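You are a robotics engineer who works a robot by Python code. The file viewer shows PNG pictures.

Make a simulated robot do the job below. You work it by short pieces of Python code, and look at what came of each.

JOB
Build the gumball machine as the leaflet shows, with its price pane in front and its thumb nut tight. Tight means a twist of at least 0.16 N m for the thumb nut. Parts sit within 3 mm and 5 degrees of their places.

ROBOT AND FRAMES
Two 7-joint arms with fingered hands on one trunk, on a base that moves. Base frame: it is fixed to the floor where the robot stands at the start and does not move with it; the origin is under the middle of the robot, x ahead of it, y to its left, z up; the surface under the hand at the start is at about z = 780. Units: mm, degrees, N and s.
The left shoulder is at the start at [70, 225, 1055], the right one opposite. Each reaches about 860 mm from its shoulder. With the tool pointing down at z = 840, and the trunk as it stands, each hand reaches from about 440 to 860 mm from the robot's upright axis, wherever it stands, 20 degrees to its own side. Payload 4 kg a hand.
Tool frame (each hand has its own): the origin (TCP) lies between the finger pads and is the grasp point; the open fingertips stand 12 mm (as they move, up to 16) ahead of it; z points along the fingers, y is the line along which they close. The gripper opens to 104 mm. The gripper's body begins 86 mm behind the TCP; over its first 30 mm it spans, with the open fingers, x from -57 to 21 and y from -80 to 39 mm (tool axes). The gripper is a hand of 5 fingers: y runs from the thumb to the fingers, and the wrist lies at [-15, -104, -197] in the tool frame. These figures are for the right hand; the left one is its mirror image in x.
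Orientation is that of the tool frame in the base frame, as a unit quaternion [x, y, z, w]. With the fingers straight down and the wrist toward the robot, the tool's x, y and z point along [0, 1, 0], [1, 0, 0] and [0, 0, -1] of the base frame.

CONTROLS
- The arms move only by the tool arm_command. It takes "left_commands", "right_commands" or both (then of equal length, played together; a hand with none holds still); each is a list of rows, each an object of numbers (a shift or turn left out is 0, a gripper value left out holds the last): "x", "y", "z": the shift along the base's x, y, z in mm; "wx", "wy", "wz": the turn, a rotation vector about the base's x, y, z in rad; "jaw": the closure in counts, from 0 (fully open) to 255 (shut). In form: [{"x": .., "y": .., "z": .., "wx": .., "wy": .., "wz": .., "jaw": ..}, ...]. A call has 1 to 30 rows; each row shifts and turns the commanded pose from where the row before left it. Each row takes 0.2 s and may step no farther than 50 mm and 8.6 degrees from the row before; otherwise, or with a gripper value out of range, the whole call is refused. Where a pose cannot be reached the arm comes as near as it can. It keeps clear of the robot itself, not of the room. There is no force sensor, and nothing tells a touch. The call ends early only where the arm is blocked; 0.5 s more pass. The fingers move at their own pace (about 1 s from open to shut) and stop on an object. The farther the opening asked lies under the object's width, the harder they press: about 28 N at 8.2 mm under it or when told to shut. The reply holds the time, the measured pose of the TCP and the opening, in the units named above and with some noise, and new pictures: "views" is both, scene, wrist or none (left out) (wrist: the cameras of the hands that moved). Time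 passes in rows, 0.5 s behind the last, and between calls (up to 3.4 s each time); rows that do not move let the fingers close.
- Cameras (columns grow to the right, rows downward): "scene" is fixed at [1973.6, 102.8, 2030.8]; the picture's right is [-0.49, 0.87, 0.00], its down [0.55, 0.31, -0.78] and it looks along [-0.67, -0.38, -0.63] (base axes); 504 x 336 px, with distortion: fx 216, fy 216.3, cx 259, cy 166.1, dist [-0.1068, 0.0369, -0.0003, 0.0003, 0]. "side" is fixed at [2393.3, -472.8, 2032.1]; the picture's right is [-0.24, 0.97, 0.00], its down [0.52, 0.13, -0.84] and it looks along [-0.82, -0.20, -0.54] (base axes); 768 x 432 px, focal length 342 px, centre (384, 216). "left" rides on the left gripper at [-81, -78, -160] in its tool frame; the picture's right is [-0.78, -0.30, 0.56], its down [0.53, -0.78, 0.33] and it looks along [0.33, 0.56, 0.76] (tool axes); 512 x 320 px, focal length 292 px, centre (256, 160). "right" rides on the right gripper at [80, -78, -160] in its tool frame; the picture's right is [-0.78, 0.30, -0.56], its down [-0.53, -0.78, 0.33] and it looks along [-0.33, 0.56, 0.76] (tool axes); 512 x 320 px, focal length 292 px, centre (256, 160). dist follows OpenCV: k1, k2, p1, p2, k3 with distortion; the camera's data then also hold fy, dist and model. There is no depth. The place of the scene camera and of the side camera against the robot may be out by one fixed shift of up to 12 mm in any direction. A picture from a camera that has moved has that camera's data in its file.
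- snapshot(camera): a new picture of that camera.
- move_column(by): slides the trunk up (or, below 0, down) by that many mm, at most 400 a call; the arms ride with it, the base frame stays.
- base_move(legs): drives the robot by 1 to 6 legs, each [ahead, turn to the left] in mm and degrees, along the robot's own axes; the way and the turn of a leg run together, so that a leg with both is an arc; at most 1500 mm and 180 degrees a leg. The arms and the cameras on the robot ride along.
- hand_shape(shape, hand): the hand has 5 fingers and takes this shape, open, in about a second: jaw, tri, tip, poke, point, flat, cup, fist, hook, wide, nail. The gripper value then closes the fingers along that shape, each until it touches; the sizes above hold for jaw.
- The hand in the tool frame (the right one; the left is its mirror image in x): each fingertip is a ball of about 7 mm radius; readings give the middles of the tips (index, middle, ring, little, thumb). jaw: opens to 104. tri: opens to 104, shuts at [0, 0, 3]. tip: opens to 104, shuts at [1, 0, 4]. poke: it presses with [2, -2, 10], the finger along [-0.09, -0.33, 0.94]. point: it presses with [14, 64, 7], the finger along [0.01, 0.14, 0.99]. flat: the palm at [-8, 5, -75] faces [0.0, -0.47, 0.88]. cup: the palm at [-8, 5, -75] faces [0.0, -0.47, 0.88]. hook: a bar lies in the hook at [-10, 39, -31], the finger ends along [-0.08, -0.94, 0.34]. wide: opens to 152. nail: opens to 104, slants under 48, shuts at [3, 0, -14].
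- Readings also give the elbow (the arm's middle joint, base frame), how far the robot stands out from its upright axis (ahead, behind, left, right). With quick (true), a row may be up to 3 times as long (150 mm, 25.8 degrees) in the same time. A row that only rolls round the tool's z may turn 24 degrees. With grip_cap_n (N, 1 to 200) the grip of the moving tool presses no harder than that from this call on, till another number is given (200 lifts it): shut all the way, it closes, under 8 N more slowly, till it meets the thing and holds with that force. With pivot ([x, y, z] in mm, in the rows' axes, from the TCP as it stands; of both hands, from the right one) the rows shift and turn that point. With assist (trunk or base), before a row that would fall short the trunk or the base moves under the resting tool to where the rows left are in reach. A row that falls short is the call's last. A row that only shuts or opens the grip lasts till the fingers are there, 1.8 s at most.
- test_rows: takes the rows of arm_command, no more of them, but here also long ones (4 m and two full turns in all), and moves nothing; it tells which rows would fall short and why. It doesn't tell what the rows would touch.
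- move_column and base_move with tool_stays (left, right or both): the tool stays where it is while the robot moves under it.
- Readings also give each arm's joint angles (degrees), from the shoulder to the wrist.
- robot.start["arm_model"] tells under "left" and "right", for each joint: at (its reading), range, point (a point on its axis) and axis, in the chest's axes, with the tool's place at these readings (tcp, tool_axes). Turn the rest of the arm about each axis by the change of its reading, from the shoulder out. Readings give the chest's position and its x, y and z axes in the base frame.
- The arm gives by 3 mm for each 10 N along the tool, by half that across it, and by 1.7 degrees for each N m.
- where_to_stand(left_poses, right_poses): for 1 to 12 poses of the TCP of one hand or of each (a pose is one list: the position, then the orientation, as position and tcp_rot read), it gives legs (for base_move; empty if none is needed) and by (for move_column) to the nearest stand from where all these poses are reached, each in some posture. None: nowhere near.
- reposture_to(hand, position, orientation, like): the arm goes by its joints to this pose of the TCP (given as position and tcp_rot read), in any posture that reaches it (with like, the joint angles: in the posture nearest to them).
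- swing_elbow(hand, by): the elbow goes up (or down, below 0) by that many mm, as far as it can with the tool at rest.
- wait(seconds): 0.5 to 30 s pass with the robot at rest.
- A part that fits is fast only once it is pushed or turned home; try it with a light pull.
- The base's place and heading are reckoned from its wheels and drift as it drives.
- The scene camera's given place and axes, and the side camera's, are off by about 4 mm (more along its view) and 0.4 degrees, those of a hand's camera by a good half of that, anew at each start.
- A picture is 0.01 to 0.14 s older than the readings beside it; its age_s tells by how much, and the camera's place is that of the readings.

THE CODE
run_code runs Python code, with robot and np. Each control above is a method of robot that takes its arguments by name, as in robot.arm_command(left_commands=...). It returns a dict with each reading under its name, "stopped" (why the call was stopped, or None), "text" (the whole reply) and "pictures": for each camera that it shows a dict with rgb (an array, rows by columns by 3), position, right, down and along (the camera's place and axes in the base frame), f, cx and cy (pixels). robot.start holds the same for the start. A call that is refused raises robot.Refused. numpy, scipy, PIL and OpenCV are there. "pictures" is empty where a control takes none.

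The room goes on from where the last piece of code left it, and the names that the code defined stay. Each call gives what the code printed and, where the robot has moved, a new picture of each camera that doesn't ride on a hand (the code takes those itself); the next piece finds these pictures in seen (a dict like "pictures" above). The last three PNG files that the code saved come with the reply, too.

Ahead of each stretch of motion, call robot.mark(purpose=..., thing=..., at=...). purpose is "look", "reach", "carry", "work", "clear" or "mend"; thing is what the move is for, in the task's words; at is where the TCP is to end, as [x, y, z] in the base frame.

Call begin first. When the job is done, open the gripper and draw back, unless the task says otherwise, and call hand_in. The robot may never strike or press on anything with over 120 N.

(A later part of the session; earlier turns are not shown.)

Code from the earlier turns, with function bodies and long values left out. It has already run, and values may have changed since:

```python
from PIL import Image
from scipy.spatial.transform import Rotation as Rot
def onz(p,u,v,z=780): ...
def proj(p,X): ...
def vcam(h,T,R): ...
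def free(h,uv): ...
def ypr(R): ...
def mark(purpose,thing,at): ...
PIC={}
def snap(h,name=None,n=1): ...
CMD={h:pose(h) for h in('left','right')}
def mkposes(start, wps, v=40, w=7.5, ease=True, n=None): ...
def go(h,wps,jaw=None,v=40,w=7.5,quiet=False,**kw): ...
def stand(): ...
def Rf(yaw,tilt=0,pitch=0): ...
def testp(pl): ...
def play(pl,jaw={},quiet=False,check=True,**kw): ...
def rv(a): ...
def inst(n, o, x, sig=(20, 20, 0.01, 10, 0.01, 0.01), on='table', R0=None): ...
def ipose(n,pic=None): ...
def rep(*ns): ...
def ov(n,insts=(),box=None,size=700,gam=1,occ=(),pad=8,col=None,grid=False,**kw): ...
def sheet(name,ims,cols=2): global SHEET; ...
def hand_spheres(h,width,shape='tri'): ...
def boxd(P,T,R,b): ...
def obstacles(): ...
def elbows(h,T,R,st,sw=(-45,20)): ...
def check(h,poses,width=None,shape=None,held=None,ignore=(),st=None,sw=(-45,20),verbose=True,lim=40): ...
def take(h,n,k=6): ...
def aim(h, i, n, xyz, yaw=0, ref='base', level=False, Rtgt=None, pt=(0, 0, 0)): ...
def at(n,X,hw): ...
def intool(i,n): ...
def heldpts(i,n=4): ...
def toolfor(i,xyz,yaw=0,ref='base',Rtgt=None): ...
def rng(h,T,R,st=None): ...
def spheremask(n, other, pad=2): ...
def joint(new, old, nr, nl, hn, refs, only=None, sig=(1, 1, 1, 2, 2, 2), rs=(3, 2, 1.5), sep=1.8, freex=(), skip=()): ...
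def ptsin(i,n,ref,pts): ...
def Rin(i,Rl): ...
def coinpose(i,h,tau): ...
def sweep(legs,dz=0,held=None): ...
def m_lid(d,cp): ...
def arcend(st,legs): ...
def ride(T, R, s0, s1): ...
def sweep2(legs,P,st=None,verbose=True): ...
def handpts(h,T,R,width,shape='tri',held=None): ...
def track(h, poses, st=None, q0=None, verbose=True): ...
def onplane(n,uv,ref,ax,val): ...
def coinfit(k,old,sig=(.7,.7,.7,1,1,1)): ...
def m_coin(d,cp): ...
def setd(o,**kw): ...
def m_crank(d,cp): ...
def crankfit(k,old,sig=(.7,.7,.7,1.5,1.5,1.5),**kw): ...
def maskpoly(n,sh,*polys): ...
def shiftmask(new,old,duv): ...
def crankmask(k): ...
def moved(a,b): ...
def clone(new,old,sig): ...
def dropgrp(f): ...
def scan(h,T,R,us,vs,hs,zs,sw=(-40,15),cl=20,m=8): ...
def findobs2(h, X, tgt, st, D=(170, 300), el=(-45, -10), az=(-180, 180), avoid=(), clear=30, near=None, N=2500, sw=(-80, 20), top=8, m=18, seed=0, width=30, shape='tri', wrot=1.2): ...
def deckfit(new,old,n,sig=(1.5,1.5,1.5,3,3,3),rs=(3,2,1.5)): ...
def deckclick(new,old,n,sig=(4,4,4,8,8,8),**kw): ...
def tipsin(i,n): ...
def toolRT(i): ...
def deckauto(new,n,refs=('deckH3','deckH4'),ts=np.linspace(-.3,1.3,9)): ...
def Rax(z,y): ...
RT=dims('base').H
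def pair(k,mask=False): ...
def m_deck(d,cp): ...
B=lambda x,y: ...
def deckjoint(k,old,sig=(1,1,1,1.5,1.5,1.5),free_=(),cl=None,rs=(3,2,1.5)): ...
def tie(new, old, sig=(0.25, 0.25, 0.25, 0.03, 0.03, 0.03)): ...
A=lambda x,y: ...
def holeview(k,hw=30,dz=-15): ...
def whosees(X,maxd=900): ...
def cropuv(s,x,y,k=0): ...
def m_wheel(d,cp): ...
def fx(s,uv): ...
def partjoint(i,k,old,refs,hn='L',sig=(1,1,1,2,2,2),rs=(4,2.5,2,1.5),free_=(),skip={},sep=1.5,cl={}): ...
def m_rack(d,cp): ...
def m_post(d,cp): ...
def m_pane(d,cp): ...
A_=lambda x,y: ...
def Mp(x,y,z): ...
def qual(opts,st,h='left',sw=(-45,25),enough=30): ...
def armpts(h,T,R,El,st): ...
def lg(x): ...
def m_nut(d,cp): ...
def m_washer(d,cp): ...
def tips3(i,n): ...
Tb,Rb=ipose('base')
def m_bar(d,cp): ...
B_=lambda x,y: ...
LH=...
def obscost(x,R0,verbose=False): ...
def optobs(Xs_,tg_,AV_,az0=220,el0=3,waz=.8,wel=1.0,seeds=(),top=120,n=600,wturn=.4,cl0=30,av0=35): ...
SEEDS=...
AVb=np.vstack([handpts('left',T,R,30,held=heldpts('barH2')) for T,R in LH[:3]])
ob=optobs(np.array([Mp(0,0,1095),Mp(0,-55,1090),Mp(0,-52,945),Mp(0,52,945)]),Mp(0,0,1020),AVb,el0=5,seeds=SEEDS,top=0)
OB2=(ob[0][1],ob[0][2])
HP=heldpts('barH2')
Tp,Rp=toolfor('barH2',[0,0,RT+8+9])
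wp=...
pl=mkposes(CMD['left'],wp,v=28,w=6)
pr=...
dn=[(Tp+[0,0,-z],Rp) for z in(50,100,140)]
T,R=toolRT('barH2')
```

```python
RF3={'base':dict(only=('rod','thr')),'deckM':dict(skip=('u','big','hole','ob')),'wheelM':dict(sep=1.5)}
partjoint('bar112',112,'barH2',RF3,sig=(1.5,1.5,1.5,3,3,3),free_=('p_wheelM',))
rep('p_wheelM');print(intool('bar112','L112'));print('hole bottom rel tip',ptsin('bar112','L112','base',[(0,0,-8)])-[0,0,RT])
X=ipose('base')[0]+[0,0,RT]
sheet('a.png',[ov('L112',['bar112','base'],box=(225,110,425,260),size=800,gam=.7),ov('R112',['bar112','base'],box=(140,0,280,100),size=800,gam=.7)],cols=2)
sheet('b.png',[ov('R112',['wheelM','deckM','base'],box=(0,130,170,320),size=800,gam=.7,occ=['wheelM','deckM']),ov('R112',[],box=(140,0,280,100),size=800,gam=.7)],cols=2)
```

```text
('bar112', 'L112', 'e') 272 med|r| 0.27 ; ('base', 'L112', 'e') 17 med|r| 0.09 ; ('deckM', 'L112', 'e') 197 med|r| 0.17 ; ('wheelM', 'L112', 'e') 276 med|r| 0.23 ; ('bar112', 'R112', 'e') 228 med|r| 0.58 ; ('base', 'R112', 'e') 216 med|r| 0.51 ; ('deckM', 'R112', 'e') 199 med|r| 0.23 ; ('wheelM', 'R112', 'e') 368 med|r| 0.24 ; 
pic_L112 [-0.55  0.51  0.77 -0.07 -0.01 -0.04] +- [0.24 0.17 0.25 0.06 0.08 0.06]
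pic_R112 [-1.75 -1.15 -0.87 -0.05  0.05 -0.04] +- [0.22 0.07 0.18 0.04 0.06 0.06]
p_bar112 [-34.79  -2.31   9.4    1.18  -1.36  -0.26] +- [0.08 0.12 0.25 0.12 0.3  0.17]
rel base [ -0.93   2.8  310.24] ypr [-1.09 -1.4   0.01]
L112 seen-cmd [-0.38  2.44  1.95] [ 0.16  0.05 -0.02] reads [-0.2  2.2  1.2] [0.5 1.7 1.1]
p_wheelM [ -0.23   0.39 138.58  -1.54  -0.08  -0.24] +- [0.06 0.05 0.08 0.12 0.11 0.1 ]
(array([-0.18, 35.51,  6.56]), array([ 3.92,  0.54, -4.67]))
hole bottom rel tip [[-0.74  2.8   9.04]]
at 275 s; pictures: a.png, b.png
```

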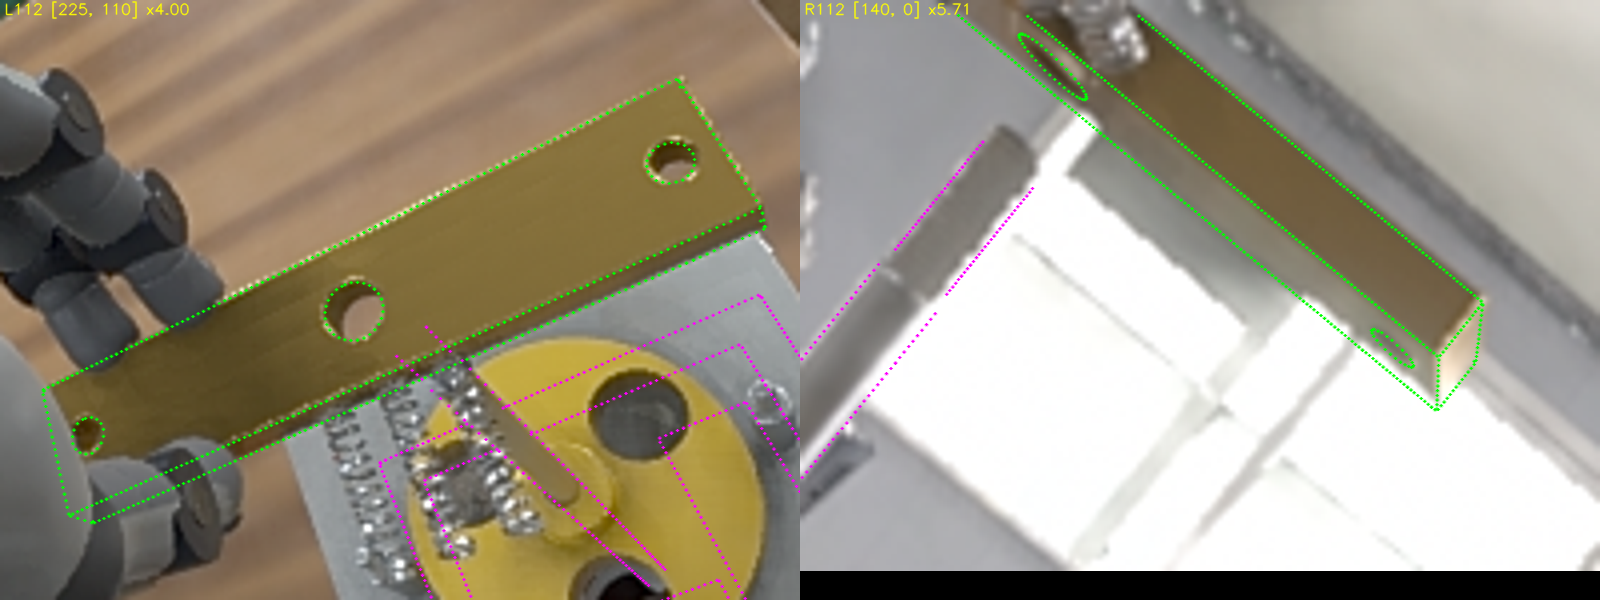

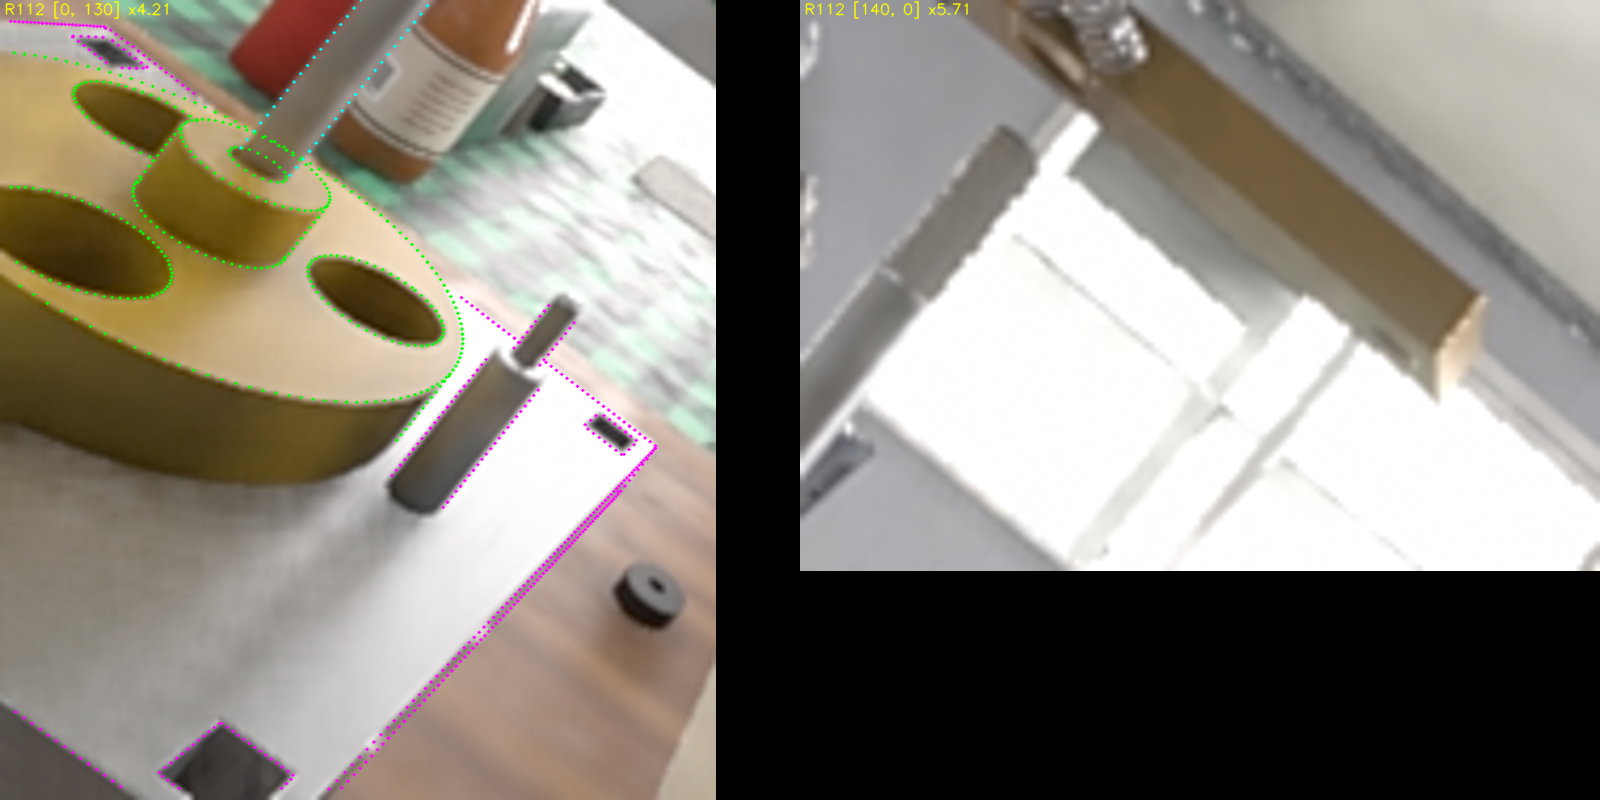

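```python
Tn,Rn=aim('left','bar112','L112',[0,0,RT+1.8],level=True,pt=(0,0,-8))
go('left',[(Tn,Rn)],v=5)
def barfit(k,old,**kw):
    pair(k);tie('R%d'%k,'R%d'%(k-1));PIC['L%d'%k]['mask']=PIC['L110']['mask'].copy();i='bar%d'%k
    partjoint(i,k,old,RF3,sig=(1.2,1.2,1,2.5,1.5,1.5),**kw);print(intool(i,'L%d'%k));print('holes (bottom) rel base',ptsin(i,'L%d'%k,'base',[(0,0,-8),(0,-52,-8),(0,52,-8)]).tolist(),'RT',round(RT,1))
barfit(113,'bar112')
sheet('a.png',[ov('L113',['bar113','base'],box=(280,160,350,230),size=700,gam=.7,only=('ho','thr','rod','o')),ov('R113',['bar113','base'],box=at('R113',X,30),size=700,gam=.7),ov('L113',[],box=(280,160,350,230),size=700,gam=.7),ov('R113',[],box=at('R113',X,30),size=700,gam=.7)],cols=2)
```

```text
EXTRA {"left joints allow a turn about the tool's z of": [270.0, -60.0]}
left at [ 450.5 -182.9 1088.1] ypr [ 1.7  0.5 -4.8] err [-2.2  2.8  0.4] [-0.   0.  -0.1] w 15.8 q [54, 10, -72, 92, 17, -114, 113] elb [ 489  119 1240] {'cam': 168, 'wrist': 86, 'fore': 174, 'leaf': 145} n 3 t 276.0
('bar113', 'L113', 'e') 274 med|r| 0.33 ; ('base', 'L113', 'e') 9 med|r| 0.15 ; ('deckM', 'L113', 'e') 200 med|r| 0.13 ; ('wheelM', 'L113', 'e') 247 med|r| 0.23 ; ('bar113', 'R113', 'e') 239 med|r| 0.41 ; ('base', 'R113', 'e') 226 med|r| 0.49 ; ('deckM', 'R113', 'e') 201 med|r| 0.21 ; ('wheelM', 'R113', 'e') 369 med|r| 0.24 ; 
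pic_L113 [-0.3   0.29  1.   -0.13 -0.06  0.01] +- [0.23 0.18 0.24 0.06 0.08 0.06]
pic_R113 [-2.05 -0.9  -0.77 -0.02  0.05 -0.05] +- [0.13 0.05 0.09 0.02 0.03 0.03]
p_bar113 [-34.83  -2.44   9.72   0.38  -1.69  -0.46] +- [0.08 0.12 0.24 0.11 0.24 0.13]
rel base [ -1.07   0.37 302.1 ] ypr [-0.29 -1.84 -0.63]
L113 seen-cmd [-1.29  2.95  1.19] [-0.12 -0.04 -0.07] reads [-2.2  2.8  0.4] [0.2 2.6 0. ]
(array([-0.  , 35.55,  7.09]), array([ 4.18, -1.17, -4.2 ]))
holes (bottom) rel base [[-0.82, 0.29, 294.1], [-1.1, -51.71, 294.67], [-0.53, 52.28, 293.53]] RT 293.2
at 276 s; pictures: scene, side, a.png
```

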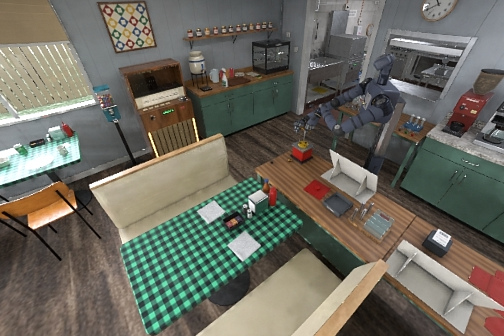

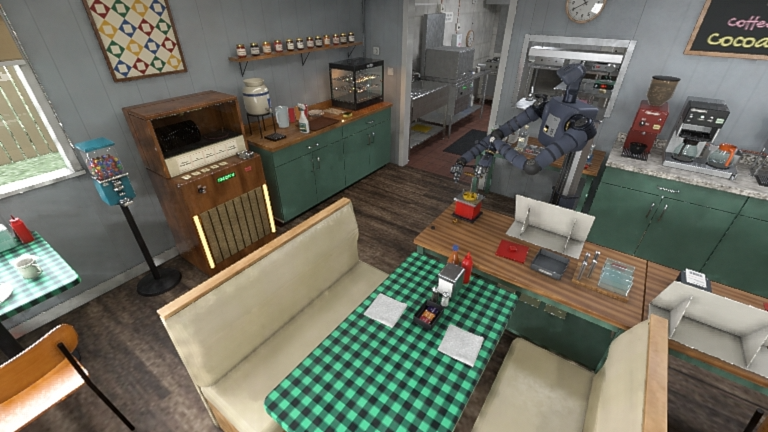

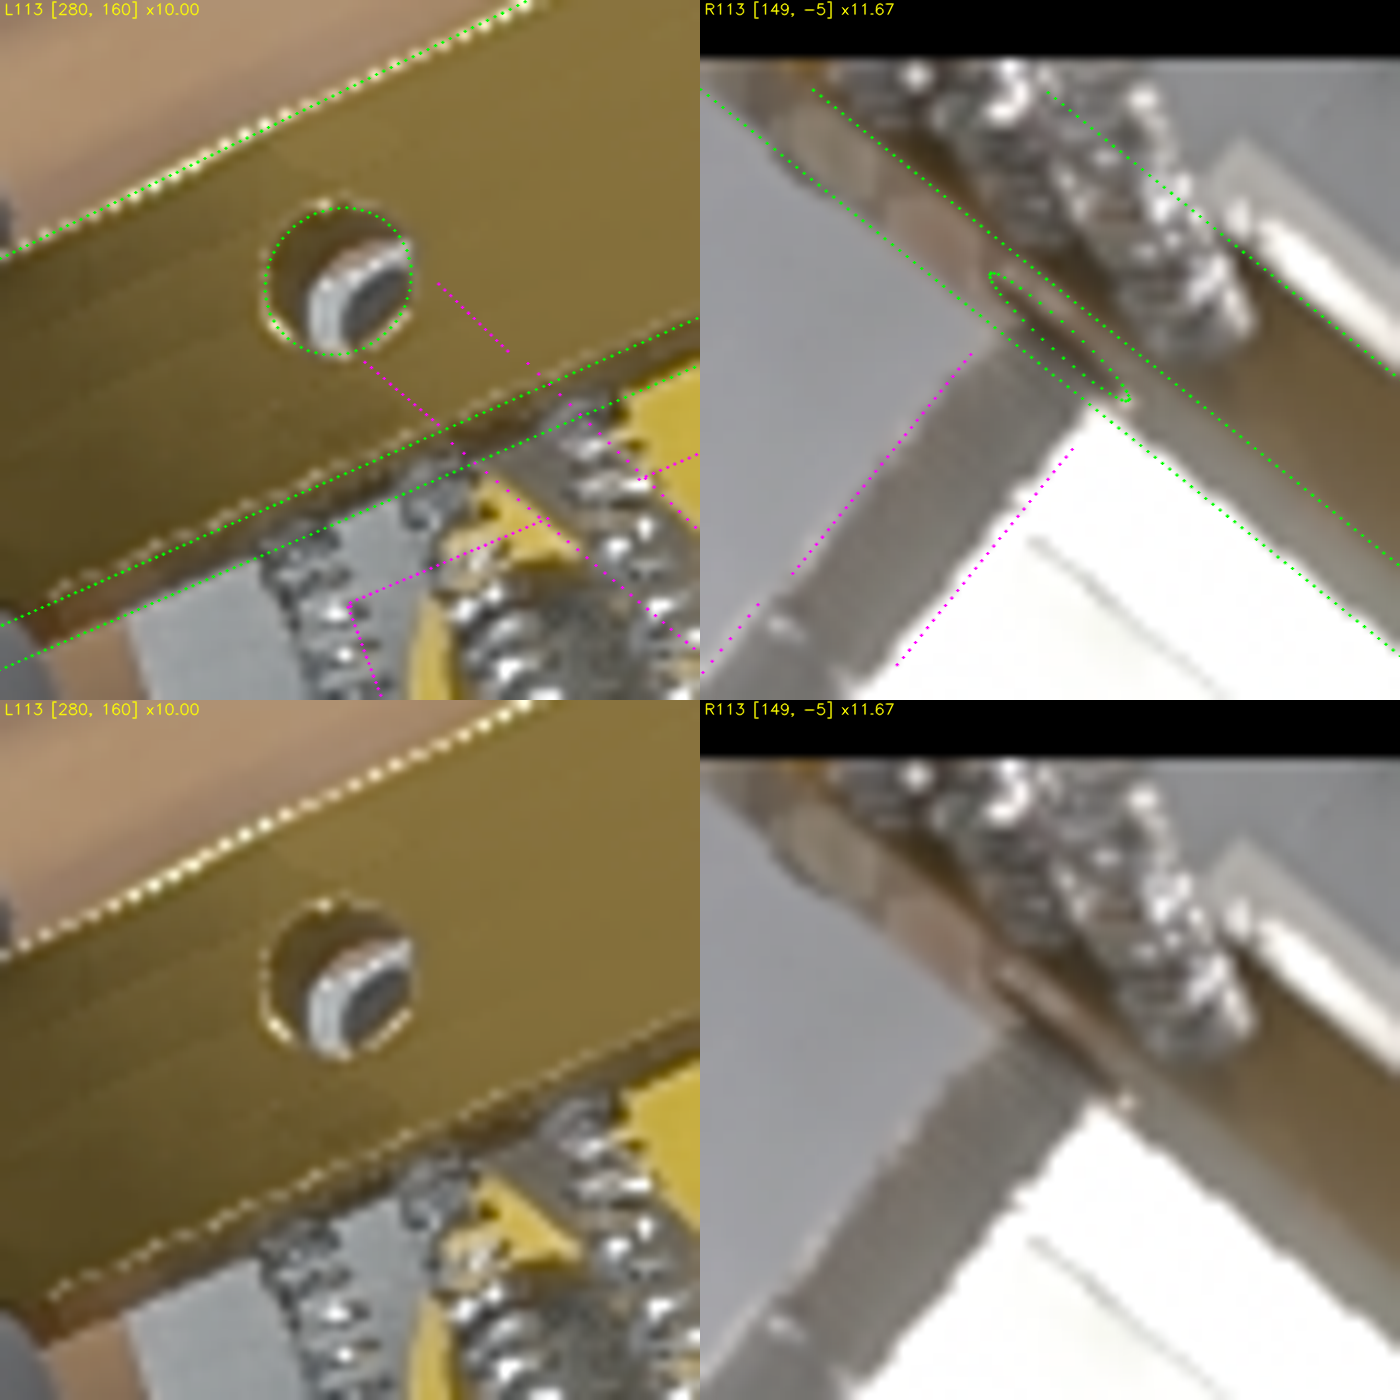

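```python
T0,R0=CMD['left'];d=np.array([.8,-.2,0])
play({'left':[(T0+d+[0,0,-z],R0) for z in(2,5,8)]})
barfit(114,'bar113')
sheet('a.png',[ov('L114',['bar114'],box=(240,130,400,260),size=700,gam=.7),ov('R114',['bar114','base'],box=at('R114',X,45),size=700,gam=.7)],cols=2)
```

```text
EXTRA {"left joints allow a turn about the tool's z of": [270.0, -60.0]}
left at [ 452.7 -183.6 1079.6] ypr [ 1.9  0.5 -4.8] err [-0.8  2.3 -0.1] [-0.   0.1  0.1] w 0.0 q [53, 10, -72, 90, 16, -112, 113] elb [ 484  120 1238] {'cam': 160, 'wrist': 78, 'fore': 166, 'leaf': 143} n 3 t 277.0
('bar114', 'L114', 'e') 59 med|r| 0.70 ; ('base', 'L114', 'e') 6 med|r| 0.03 ; ('deckM', 'L114', 'e') 195 med|r| 0.22 ; ('wheelM', 'L114', 'e') 248 med|r| 0.23 ; ('bar114', 'R114', 'e') 139 med|r| 0.51 ; ('base', 'R114', 'e') 205 med|r| 0.47 ; ('deckM', 'R114', 'e') 199 med|r| 0.17 ; ('wheelM', 'R114', 'e') 368 med|r| 0.22 ; 
pic_L114 [-0.03 -0.04  0.97 -0.06  0.01 -0.01] +- [0.23 0.22 0.26 0.08 0.08 0.06]
pic_R114 [-2.11 -0.7  -0.56 -0.02  0.06 -0.05] +- [0.13 0.06 0.09 0.02 0.03 0.03]
p_bar114 [-34.44  -2.11  10.23   0.27  -3.83   0.88] +- [0.17 0.23 0.27 0.3  0.35 0.22]
rel base [  0.8   -0.57 292.88] ypr [-0.2  -5.52  0.56]
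L114 seen-cmd [-0.62  1.77  0.53] [-0.08  0.06  0.03] reads [-0.8  2.3 -0.1] [-0.4  1.3 -0.7]
(array([ 0.18, 35.31,  6.93]), array([ 4.14, -5.02, -5.07]))
holes (bottom) rel base [[1.57, -0.5, 284.92], [1.44, -52.5, 284.41], [1.7, 51.5, 285.42]] RT 293.2
at 278 s; pictures: scene, side, a.png
```

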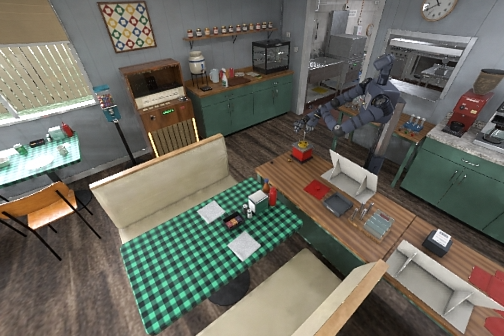

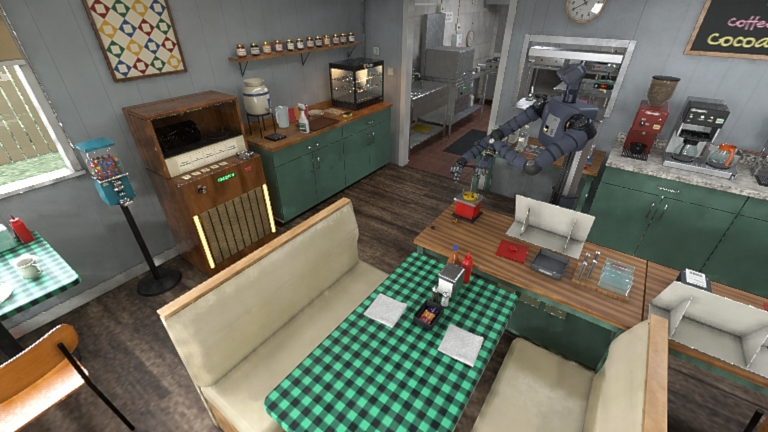

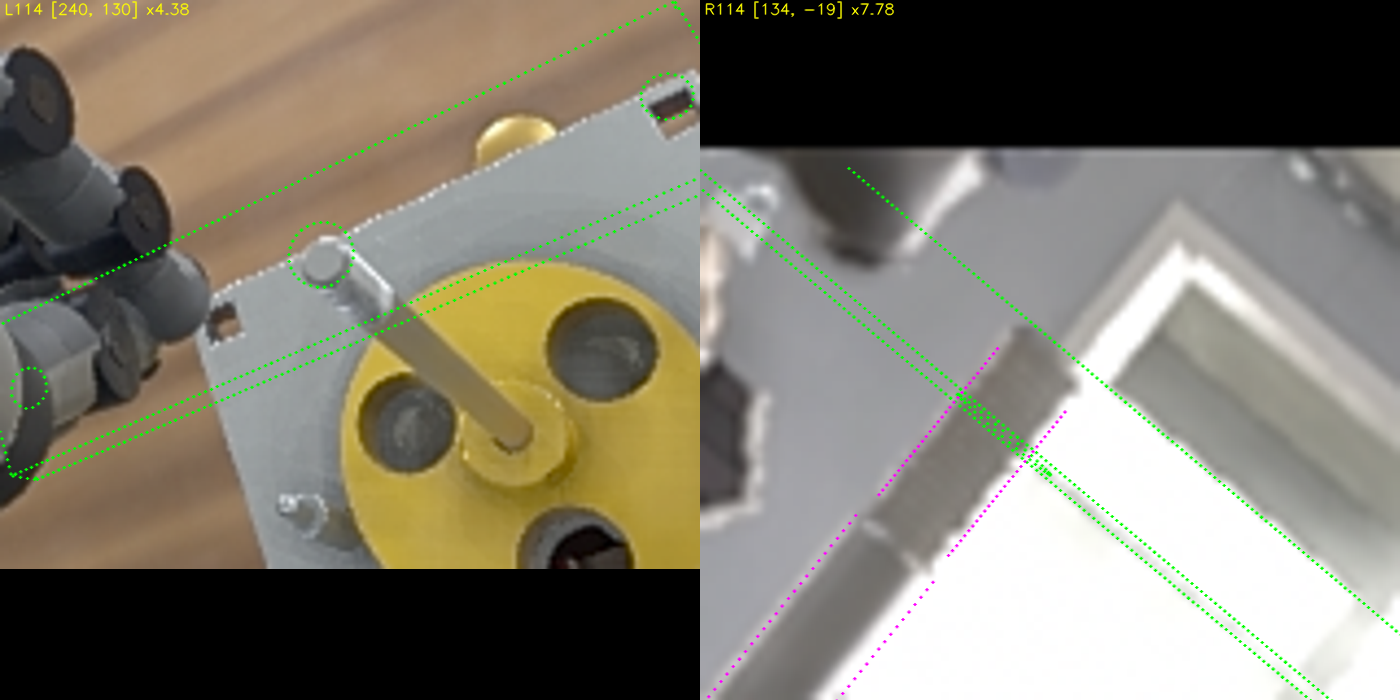

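```python
s1=snap('scene','sceneE',4);s2=snap('side','sideE',4)
sheet('a.png',[ov('L114',[],box=(0,0,512,320),size=1200),ov('R114',[],box=(0,0,512,320),size=1200)],cols=1)
ims=[]
for s,o_ in((s1,PIC['sceneD']),(s2,PIC['sideD'])):
    uv=proj(s,np.array([480,-150,800.]));b=[int(uv[0]-70),int(uv[1]-60),int(uv[0]+70),int(uv[1]+60)]
    ims.append(np.hstack([np.array(Image.fromarray(q['rgb']).crop(b).resize((840,720),Image.BICUBIC)) for q in(o_,s)]))
Image.fromarray(np.vstack(ims)).save('b.png')
```

```text
at 278 s; pictures: a.png, b.png
```

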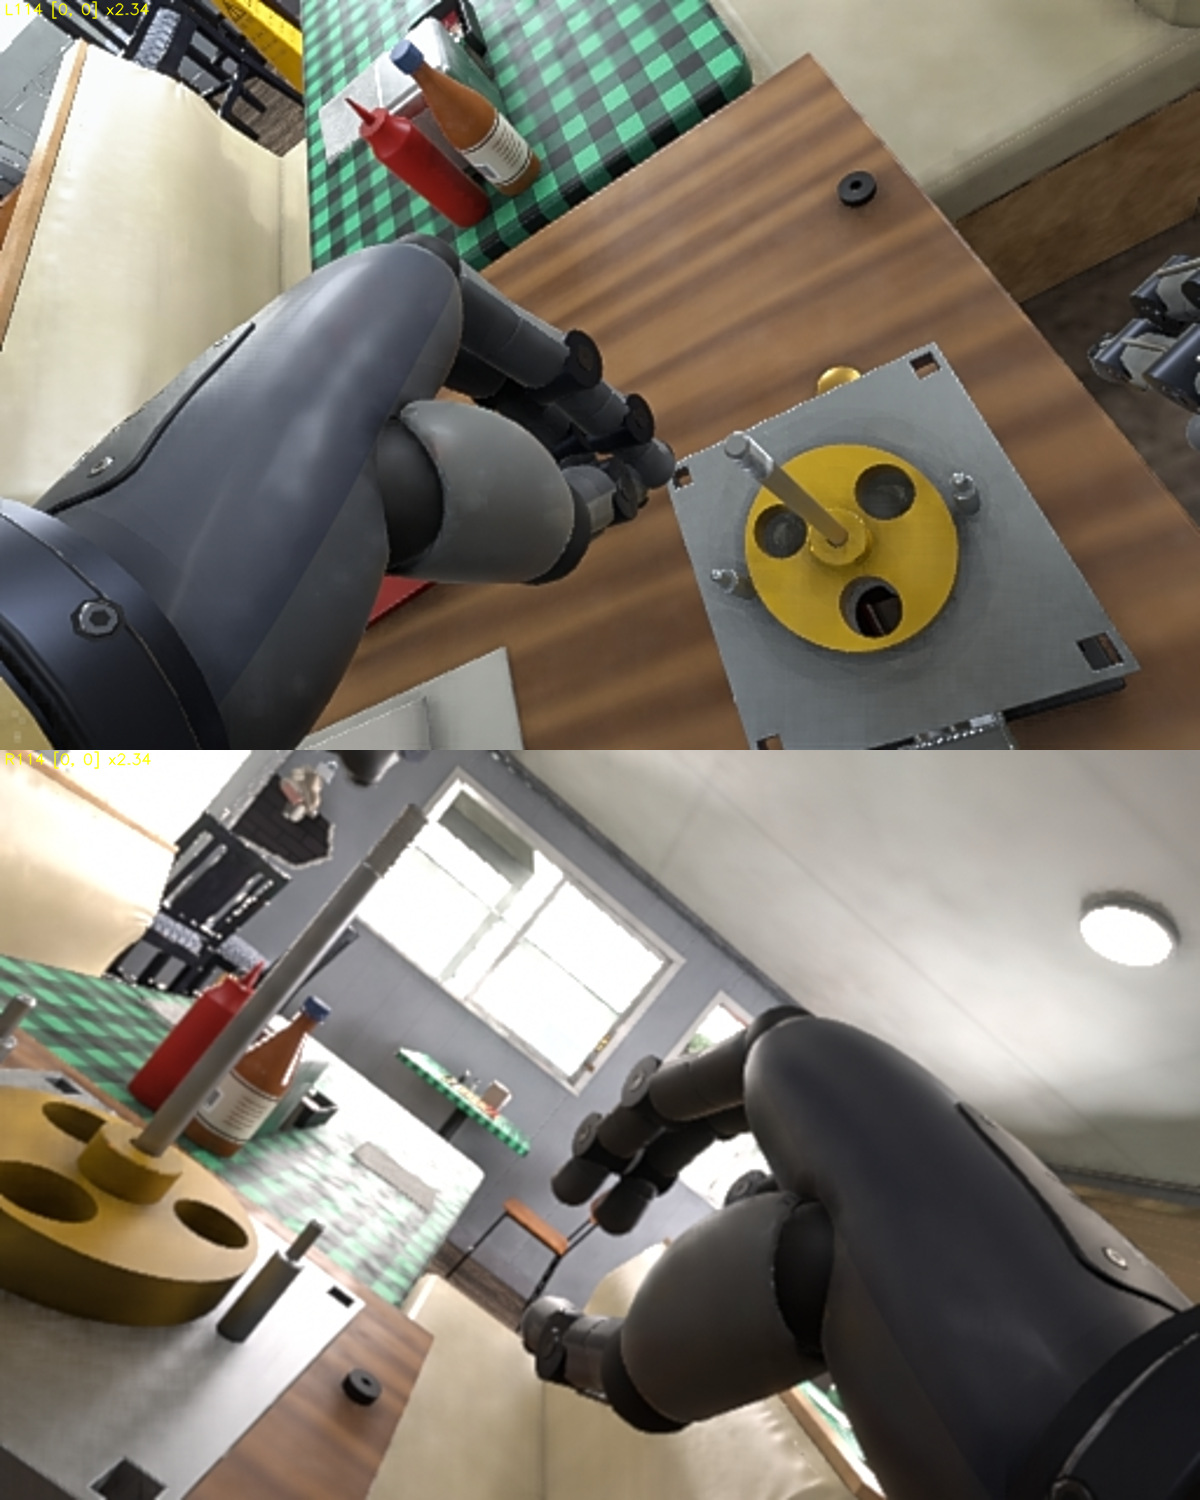

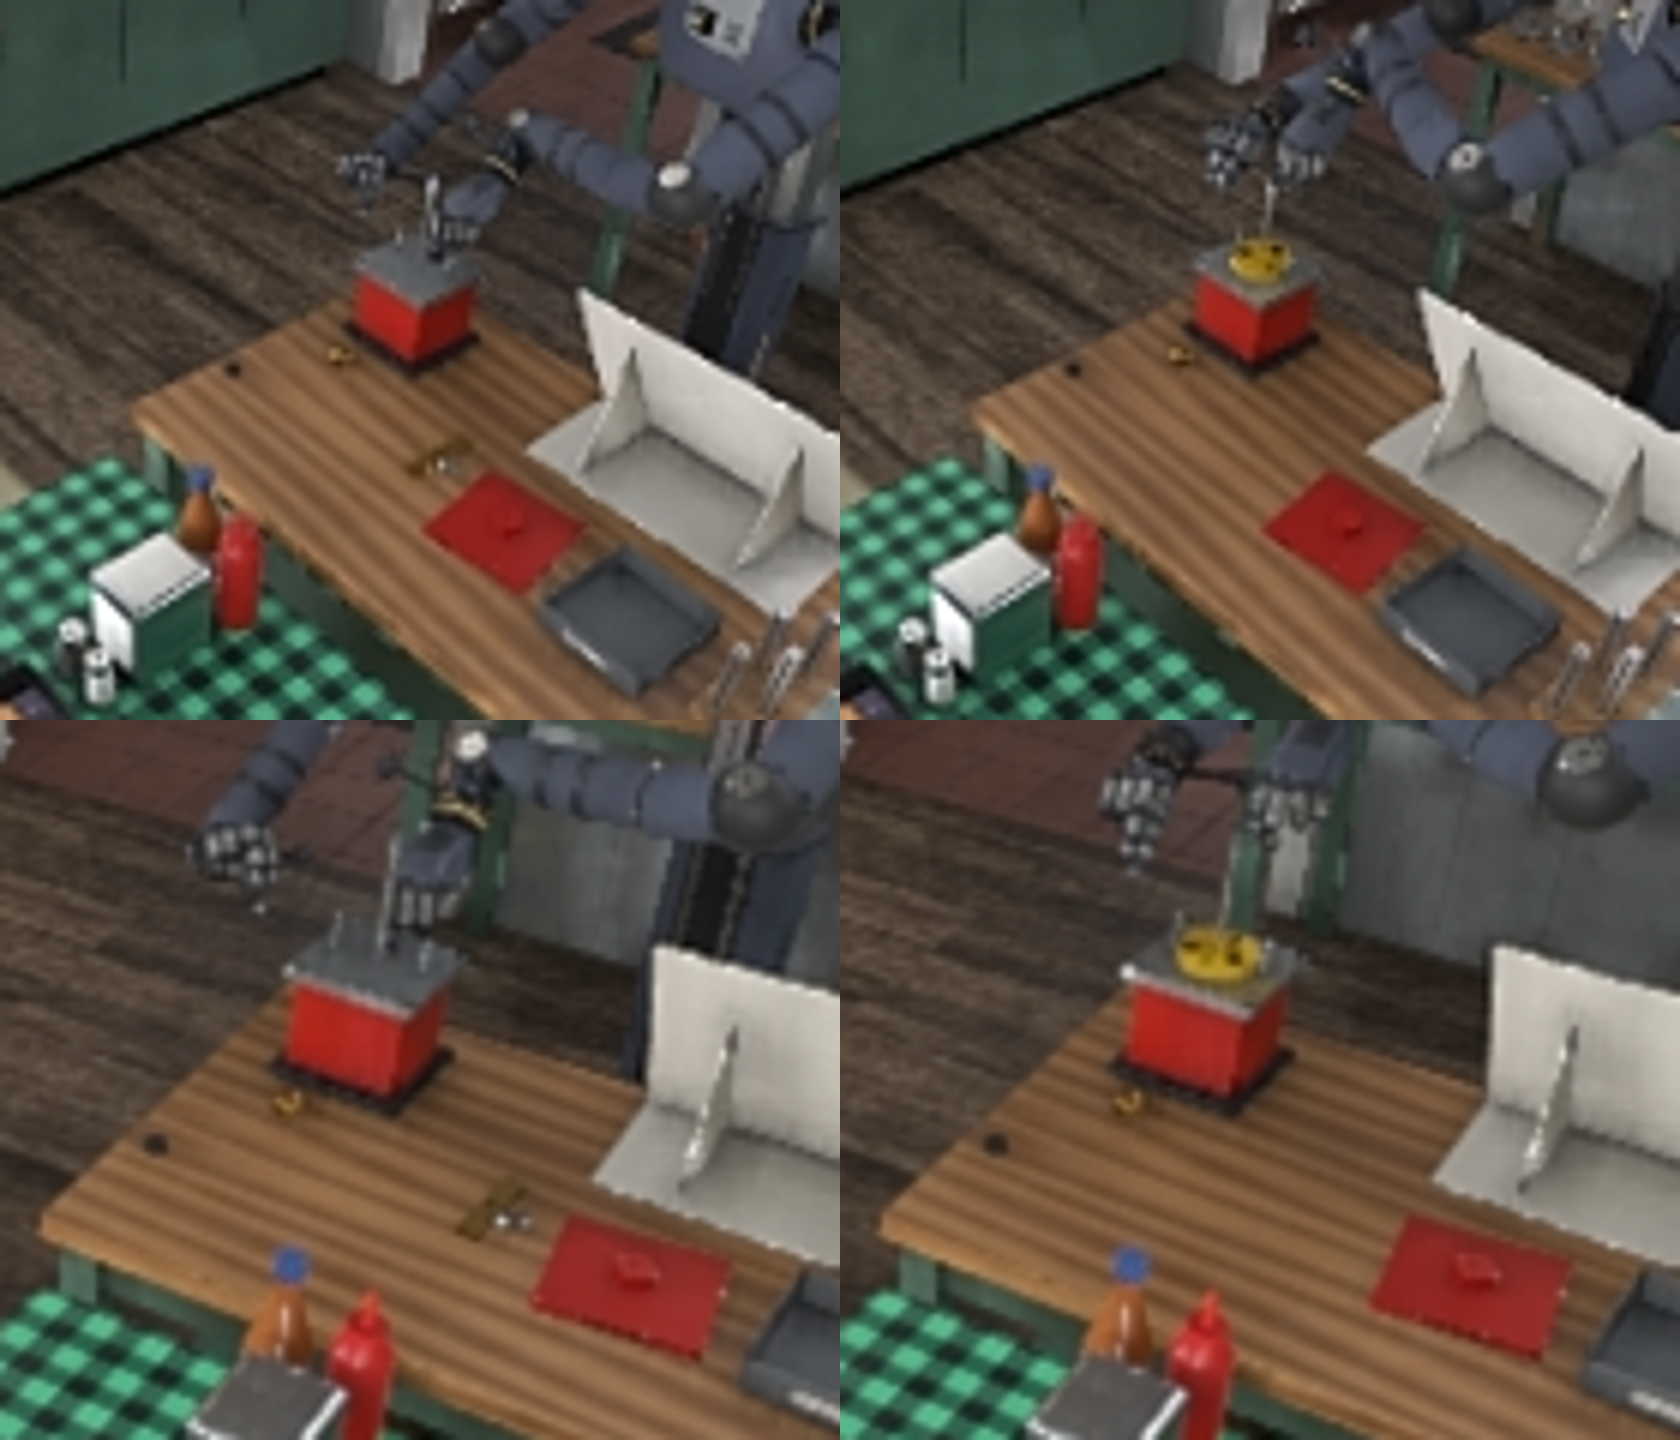

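```python
s1=snap('scene','sceneE',10);s2=snap('side','sideE',10)
ims=[]
for s,o_ in((s1,PIC['sceneD']),(s2,PIC['sideD'])):
    uv=proj(s,np.array([0,-300,200.]));b=[int(uv[0]-90),int(uv[1]-55),int(uv[0]+70),int(uv[1]+55)]
    g=lambda q:(np.array(Image.fromarray(q).crop(b).resize((800,550),Image.BICUBIC))/255.)**.6*255
    ims.append(np.hstack([g(o_['rgb']),g(s['rgb'])]).astype(np.uint8))
    print([onz(s,*q,z=0).round() for q in [proj(s,np.array([322,v,780.])) for v in(-385,-200,0)]])
Image.fromarray(np.vstack(ims)).save('b.png')
D_=[np.abs(s['rgb'].astype(float)-o_['rgb']).mean(2) for s,o_ in((s1,PIC['sceneD']),(s2,PIC['sideD']))]
Image.fromarray(np.vstack([np.array(Image.fromarray((d*6).clip(0,255).astype(np.uint8)).resize((1512,int(1512*d.shape[0]/d.shape[1])))) for d in D_])).save('c.png')
```

```text
[array([ -595., -1146.,     0.]), array([-595., -845.,    0.]), array([-595., -521.,    0.])]
[array([-970., -910.,    0.]), array([-970., -610.,    0.]), array([-970., -285.,   -0.])]
at 278 s; pictures: b.png, c.png
```

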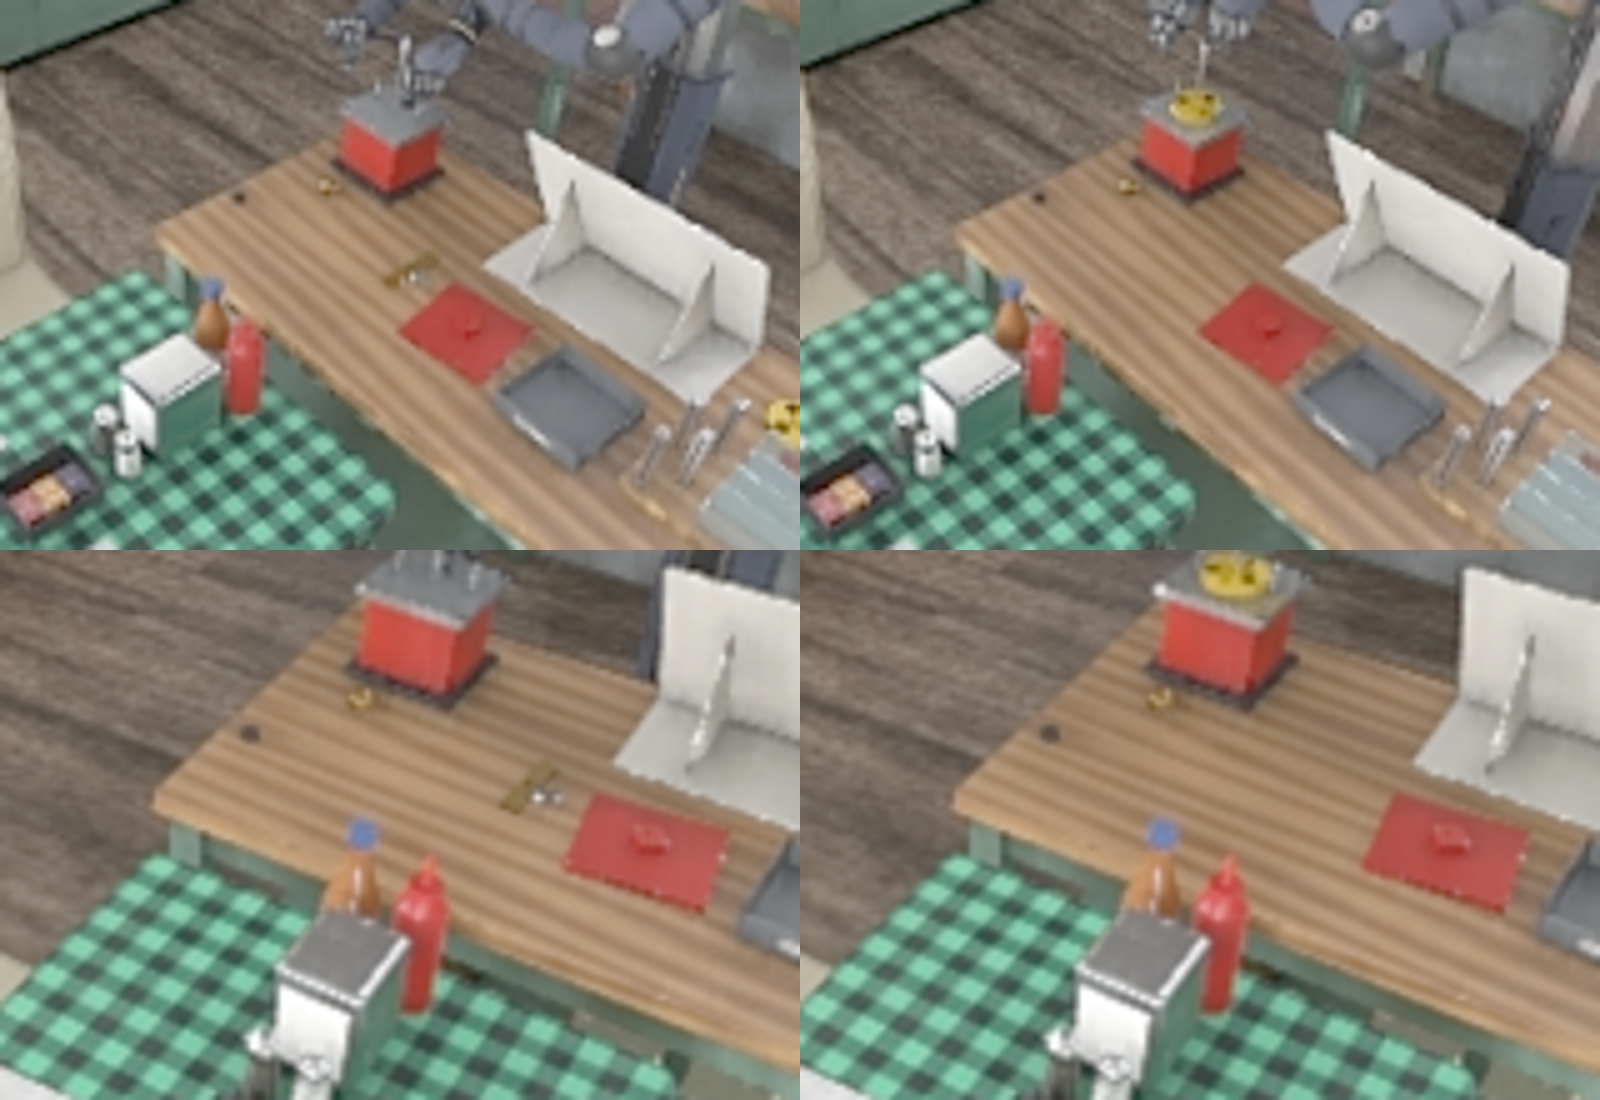

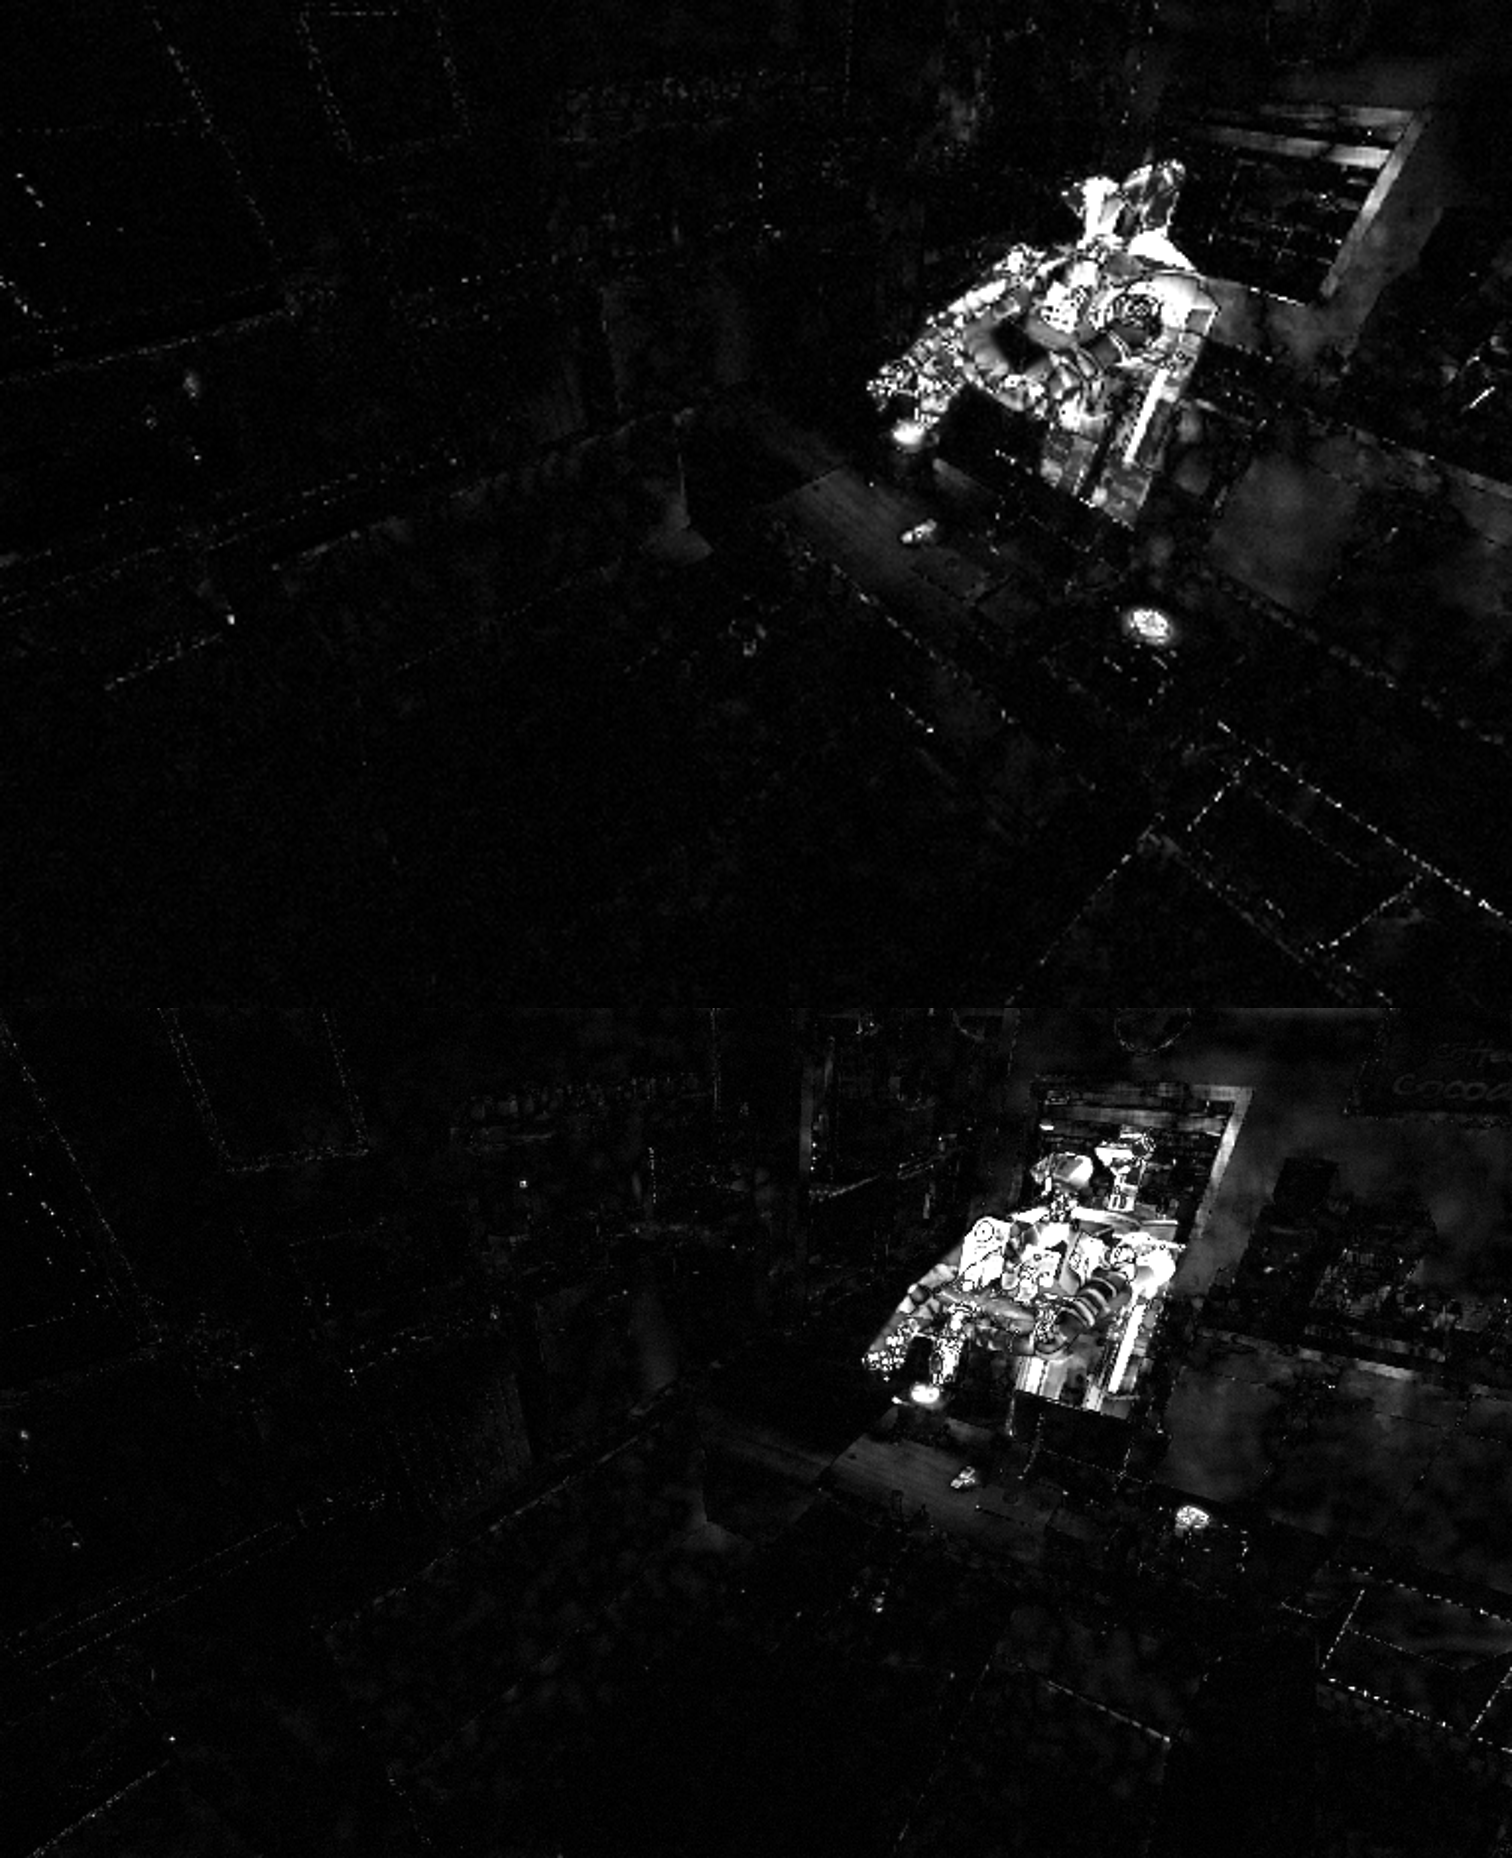

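```python
XS=np.array([(345,-222,785),(345,-150,785),(345,-300,785),(200,-220,0),(0,-220,0),(-250,-220,0),(100,-500,0),(100,-700,0),(150,-50,150),(-100,-500,0),(300,-100,0)],float)
for T,R in [((380,-150,1100),Rf(-30,0,-15)),((360,-150,1090),Rf(-45,-5,-12)),((330,-160,1080),Rf(-60,-5,-10)),((330,-140,1090),Rf(-45,0,-20)),((330,-160,1080),Rf(-75,0,-5))]:
    c=vcam('left',np.array(T,float),R);uv=proj(c,XS);print(T,ypr(R).round(),c['position'].round(),free('left',uv).round(),rng('left',T,R))
    print('  ',uv.round().astype(int).tolist())
```

```text
(380, -150, 1100) [-30. -15.   0.] [ 310. -203. 1275.] [119.  92.  92.  70.   7.   0.   0.   0.  52.   0.  95.] sw -98..59 best 36 at 14 q=[91, 16, -111, 104, 64, -78, 114]
   [[393, 178], [369, 218], [420, 132], [442, 212], [505, 244], [603, 294], [517, 157], [551, 103], [434, 268], [593, 186], [398, 224]]
(360, -150, 1090) [-45. -12.  -5.] [ 284. -168. 1269.] [109.  71. 115.  91.  26.   0.  41.  27.  40.   0.  75.] sw -98..59 best 34 at 0 q=[77, 21, -100, 110, 48, -80, 101]
   [[360, 182], [347, 226], [374, 136], [420, 223], [485, 243], [586, 273], [471, 158], [484, 107], [428, 279], [542, 172], [383, 244]]
(330, -160, 1080) [-60. -10.  -5.] [ 248. -152. 1257.] [82. 53. 74. 97. 32.  0. 71. 74. 43.  4. 67.] sw -99..57 best 34 at -9 q=[69, 20, -93, 109, 42, -78, 84]
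   [[331, 189], [330, 235], [333, 142], [413, 222], [479, 226], [580, 233], [441, 149], [438, 100], [436, 277], [508, 147], [384, 252]]
(330, -140, 1090) [-45. -20.  -0.] [ 260. -184. 1267.] [ 82.  79.  91. 100.  38.   0.  51.  37.  94.   0. 114.] sw -100..57 best 36 at 12 q=[89, 13, -110, 106, 66, -74, 103]
   [[341, 140], [330, 183], [352, 92], [411, 170], [473, 183], [567, 203], [460, 102], [474, 47], [418, 222], [530, 110], [376, 193]]
(330, -160, 1080) [-75.  -5.   0.] [ 235. -120. 1246.] [88. 64. 75. 64.  0.  0. 62. 81. 20.  0. 55.] sw -107..57 best 32 at -25 q=[55, 20, -80, 111, 31, -81, 59]
   [[344, 199], [356, 246], [332, 154], [448, 224], [518, 211], [628, 191], [449, 144], [430, 99], [491, 276], [516, 124], [429, 264]]
at 278 s; pictures: none, as the robot has not moved
```

```python
mark('mend','brush bar (dropped)',[330,-160,1095])
p=mkposes(CMD['left'],[(np.array([420,-170,1100.]),Rf(-12,-5,-4)),(np.array([330,-160,1095.]),Rf(-55,-5,-15))],v=40)
check('left',p,width=30,sw=(-60,30))
play({'left':p},{'left':150})
take('left','L115')
sheet('a.png',[ov('L115',[],box=(0,0,512,320),size=1536,gam=.7)],cols=1)
```

```text
check 9 {'hand-base': (21, 0, 16)}
EXTRA {"left joints allow a turn about the tool's z of": [220.0, -110.0]}
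left at [ 329.3 -158.9 1094.6] ypr [-55.  -15.1  -5.1] err [-0.7  1.1 -0.4] [-0.   0.1  0. ] w 42.4 q [54, 16, -73, 107, 38, -94, 74] elb [ 511  146 1244] {'cam': 247, 'wrist': 136, 'fore': 223, 'leaf': 151} n 9 t 280.1
at 280 s; pictures: scene, side, a.png
```

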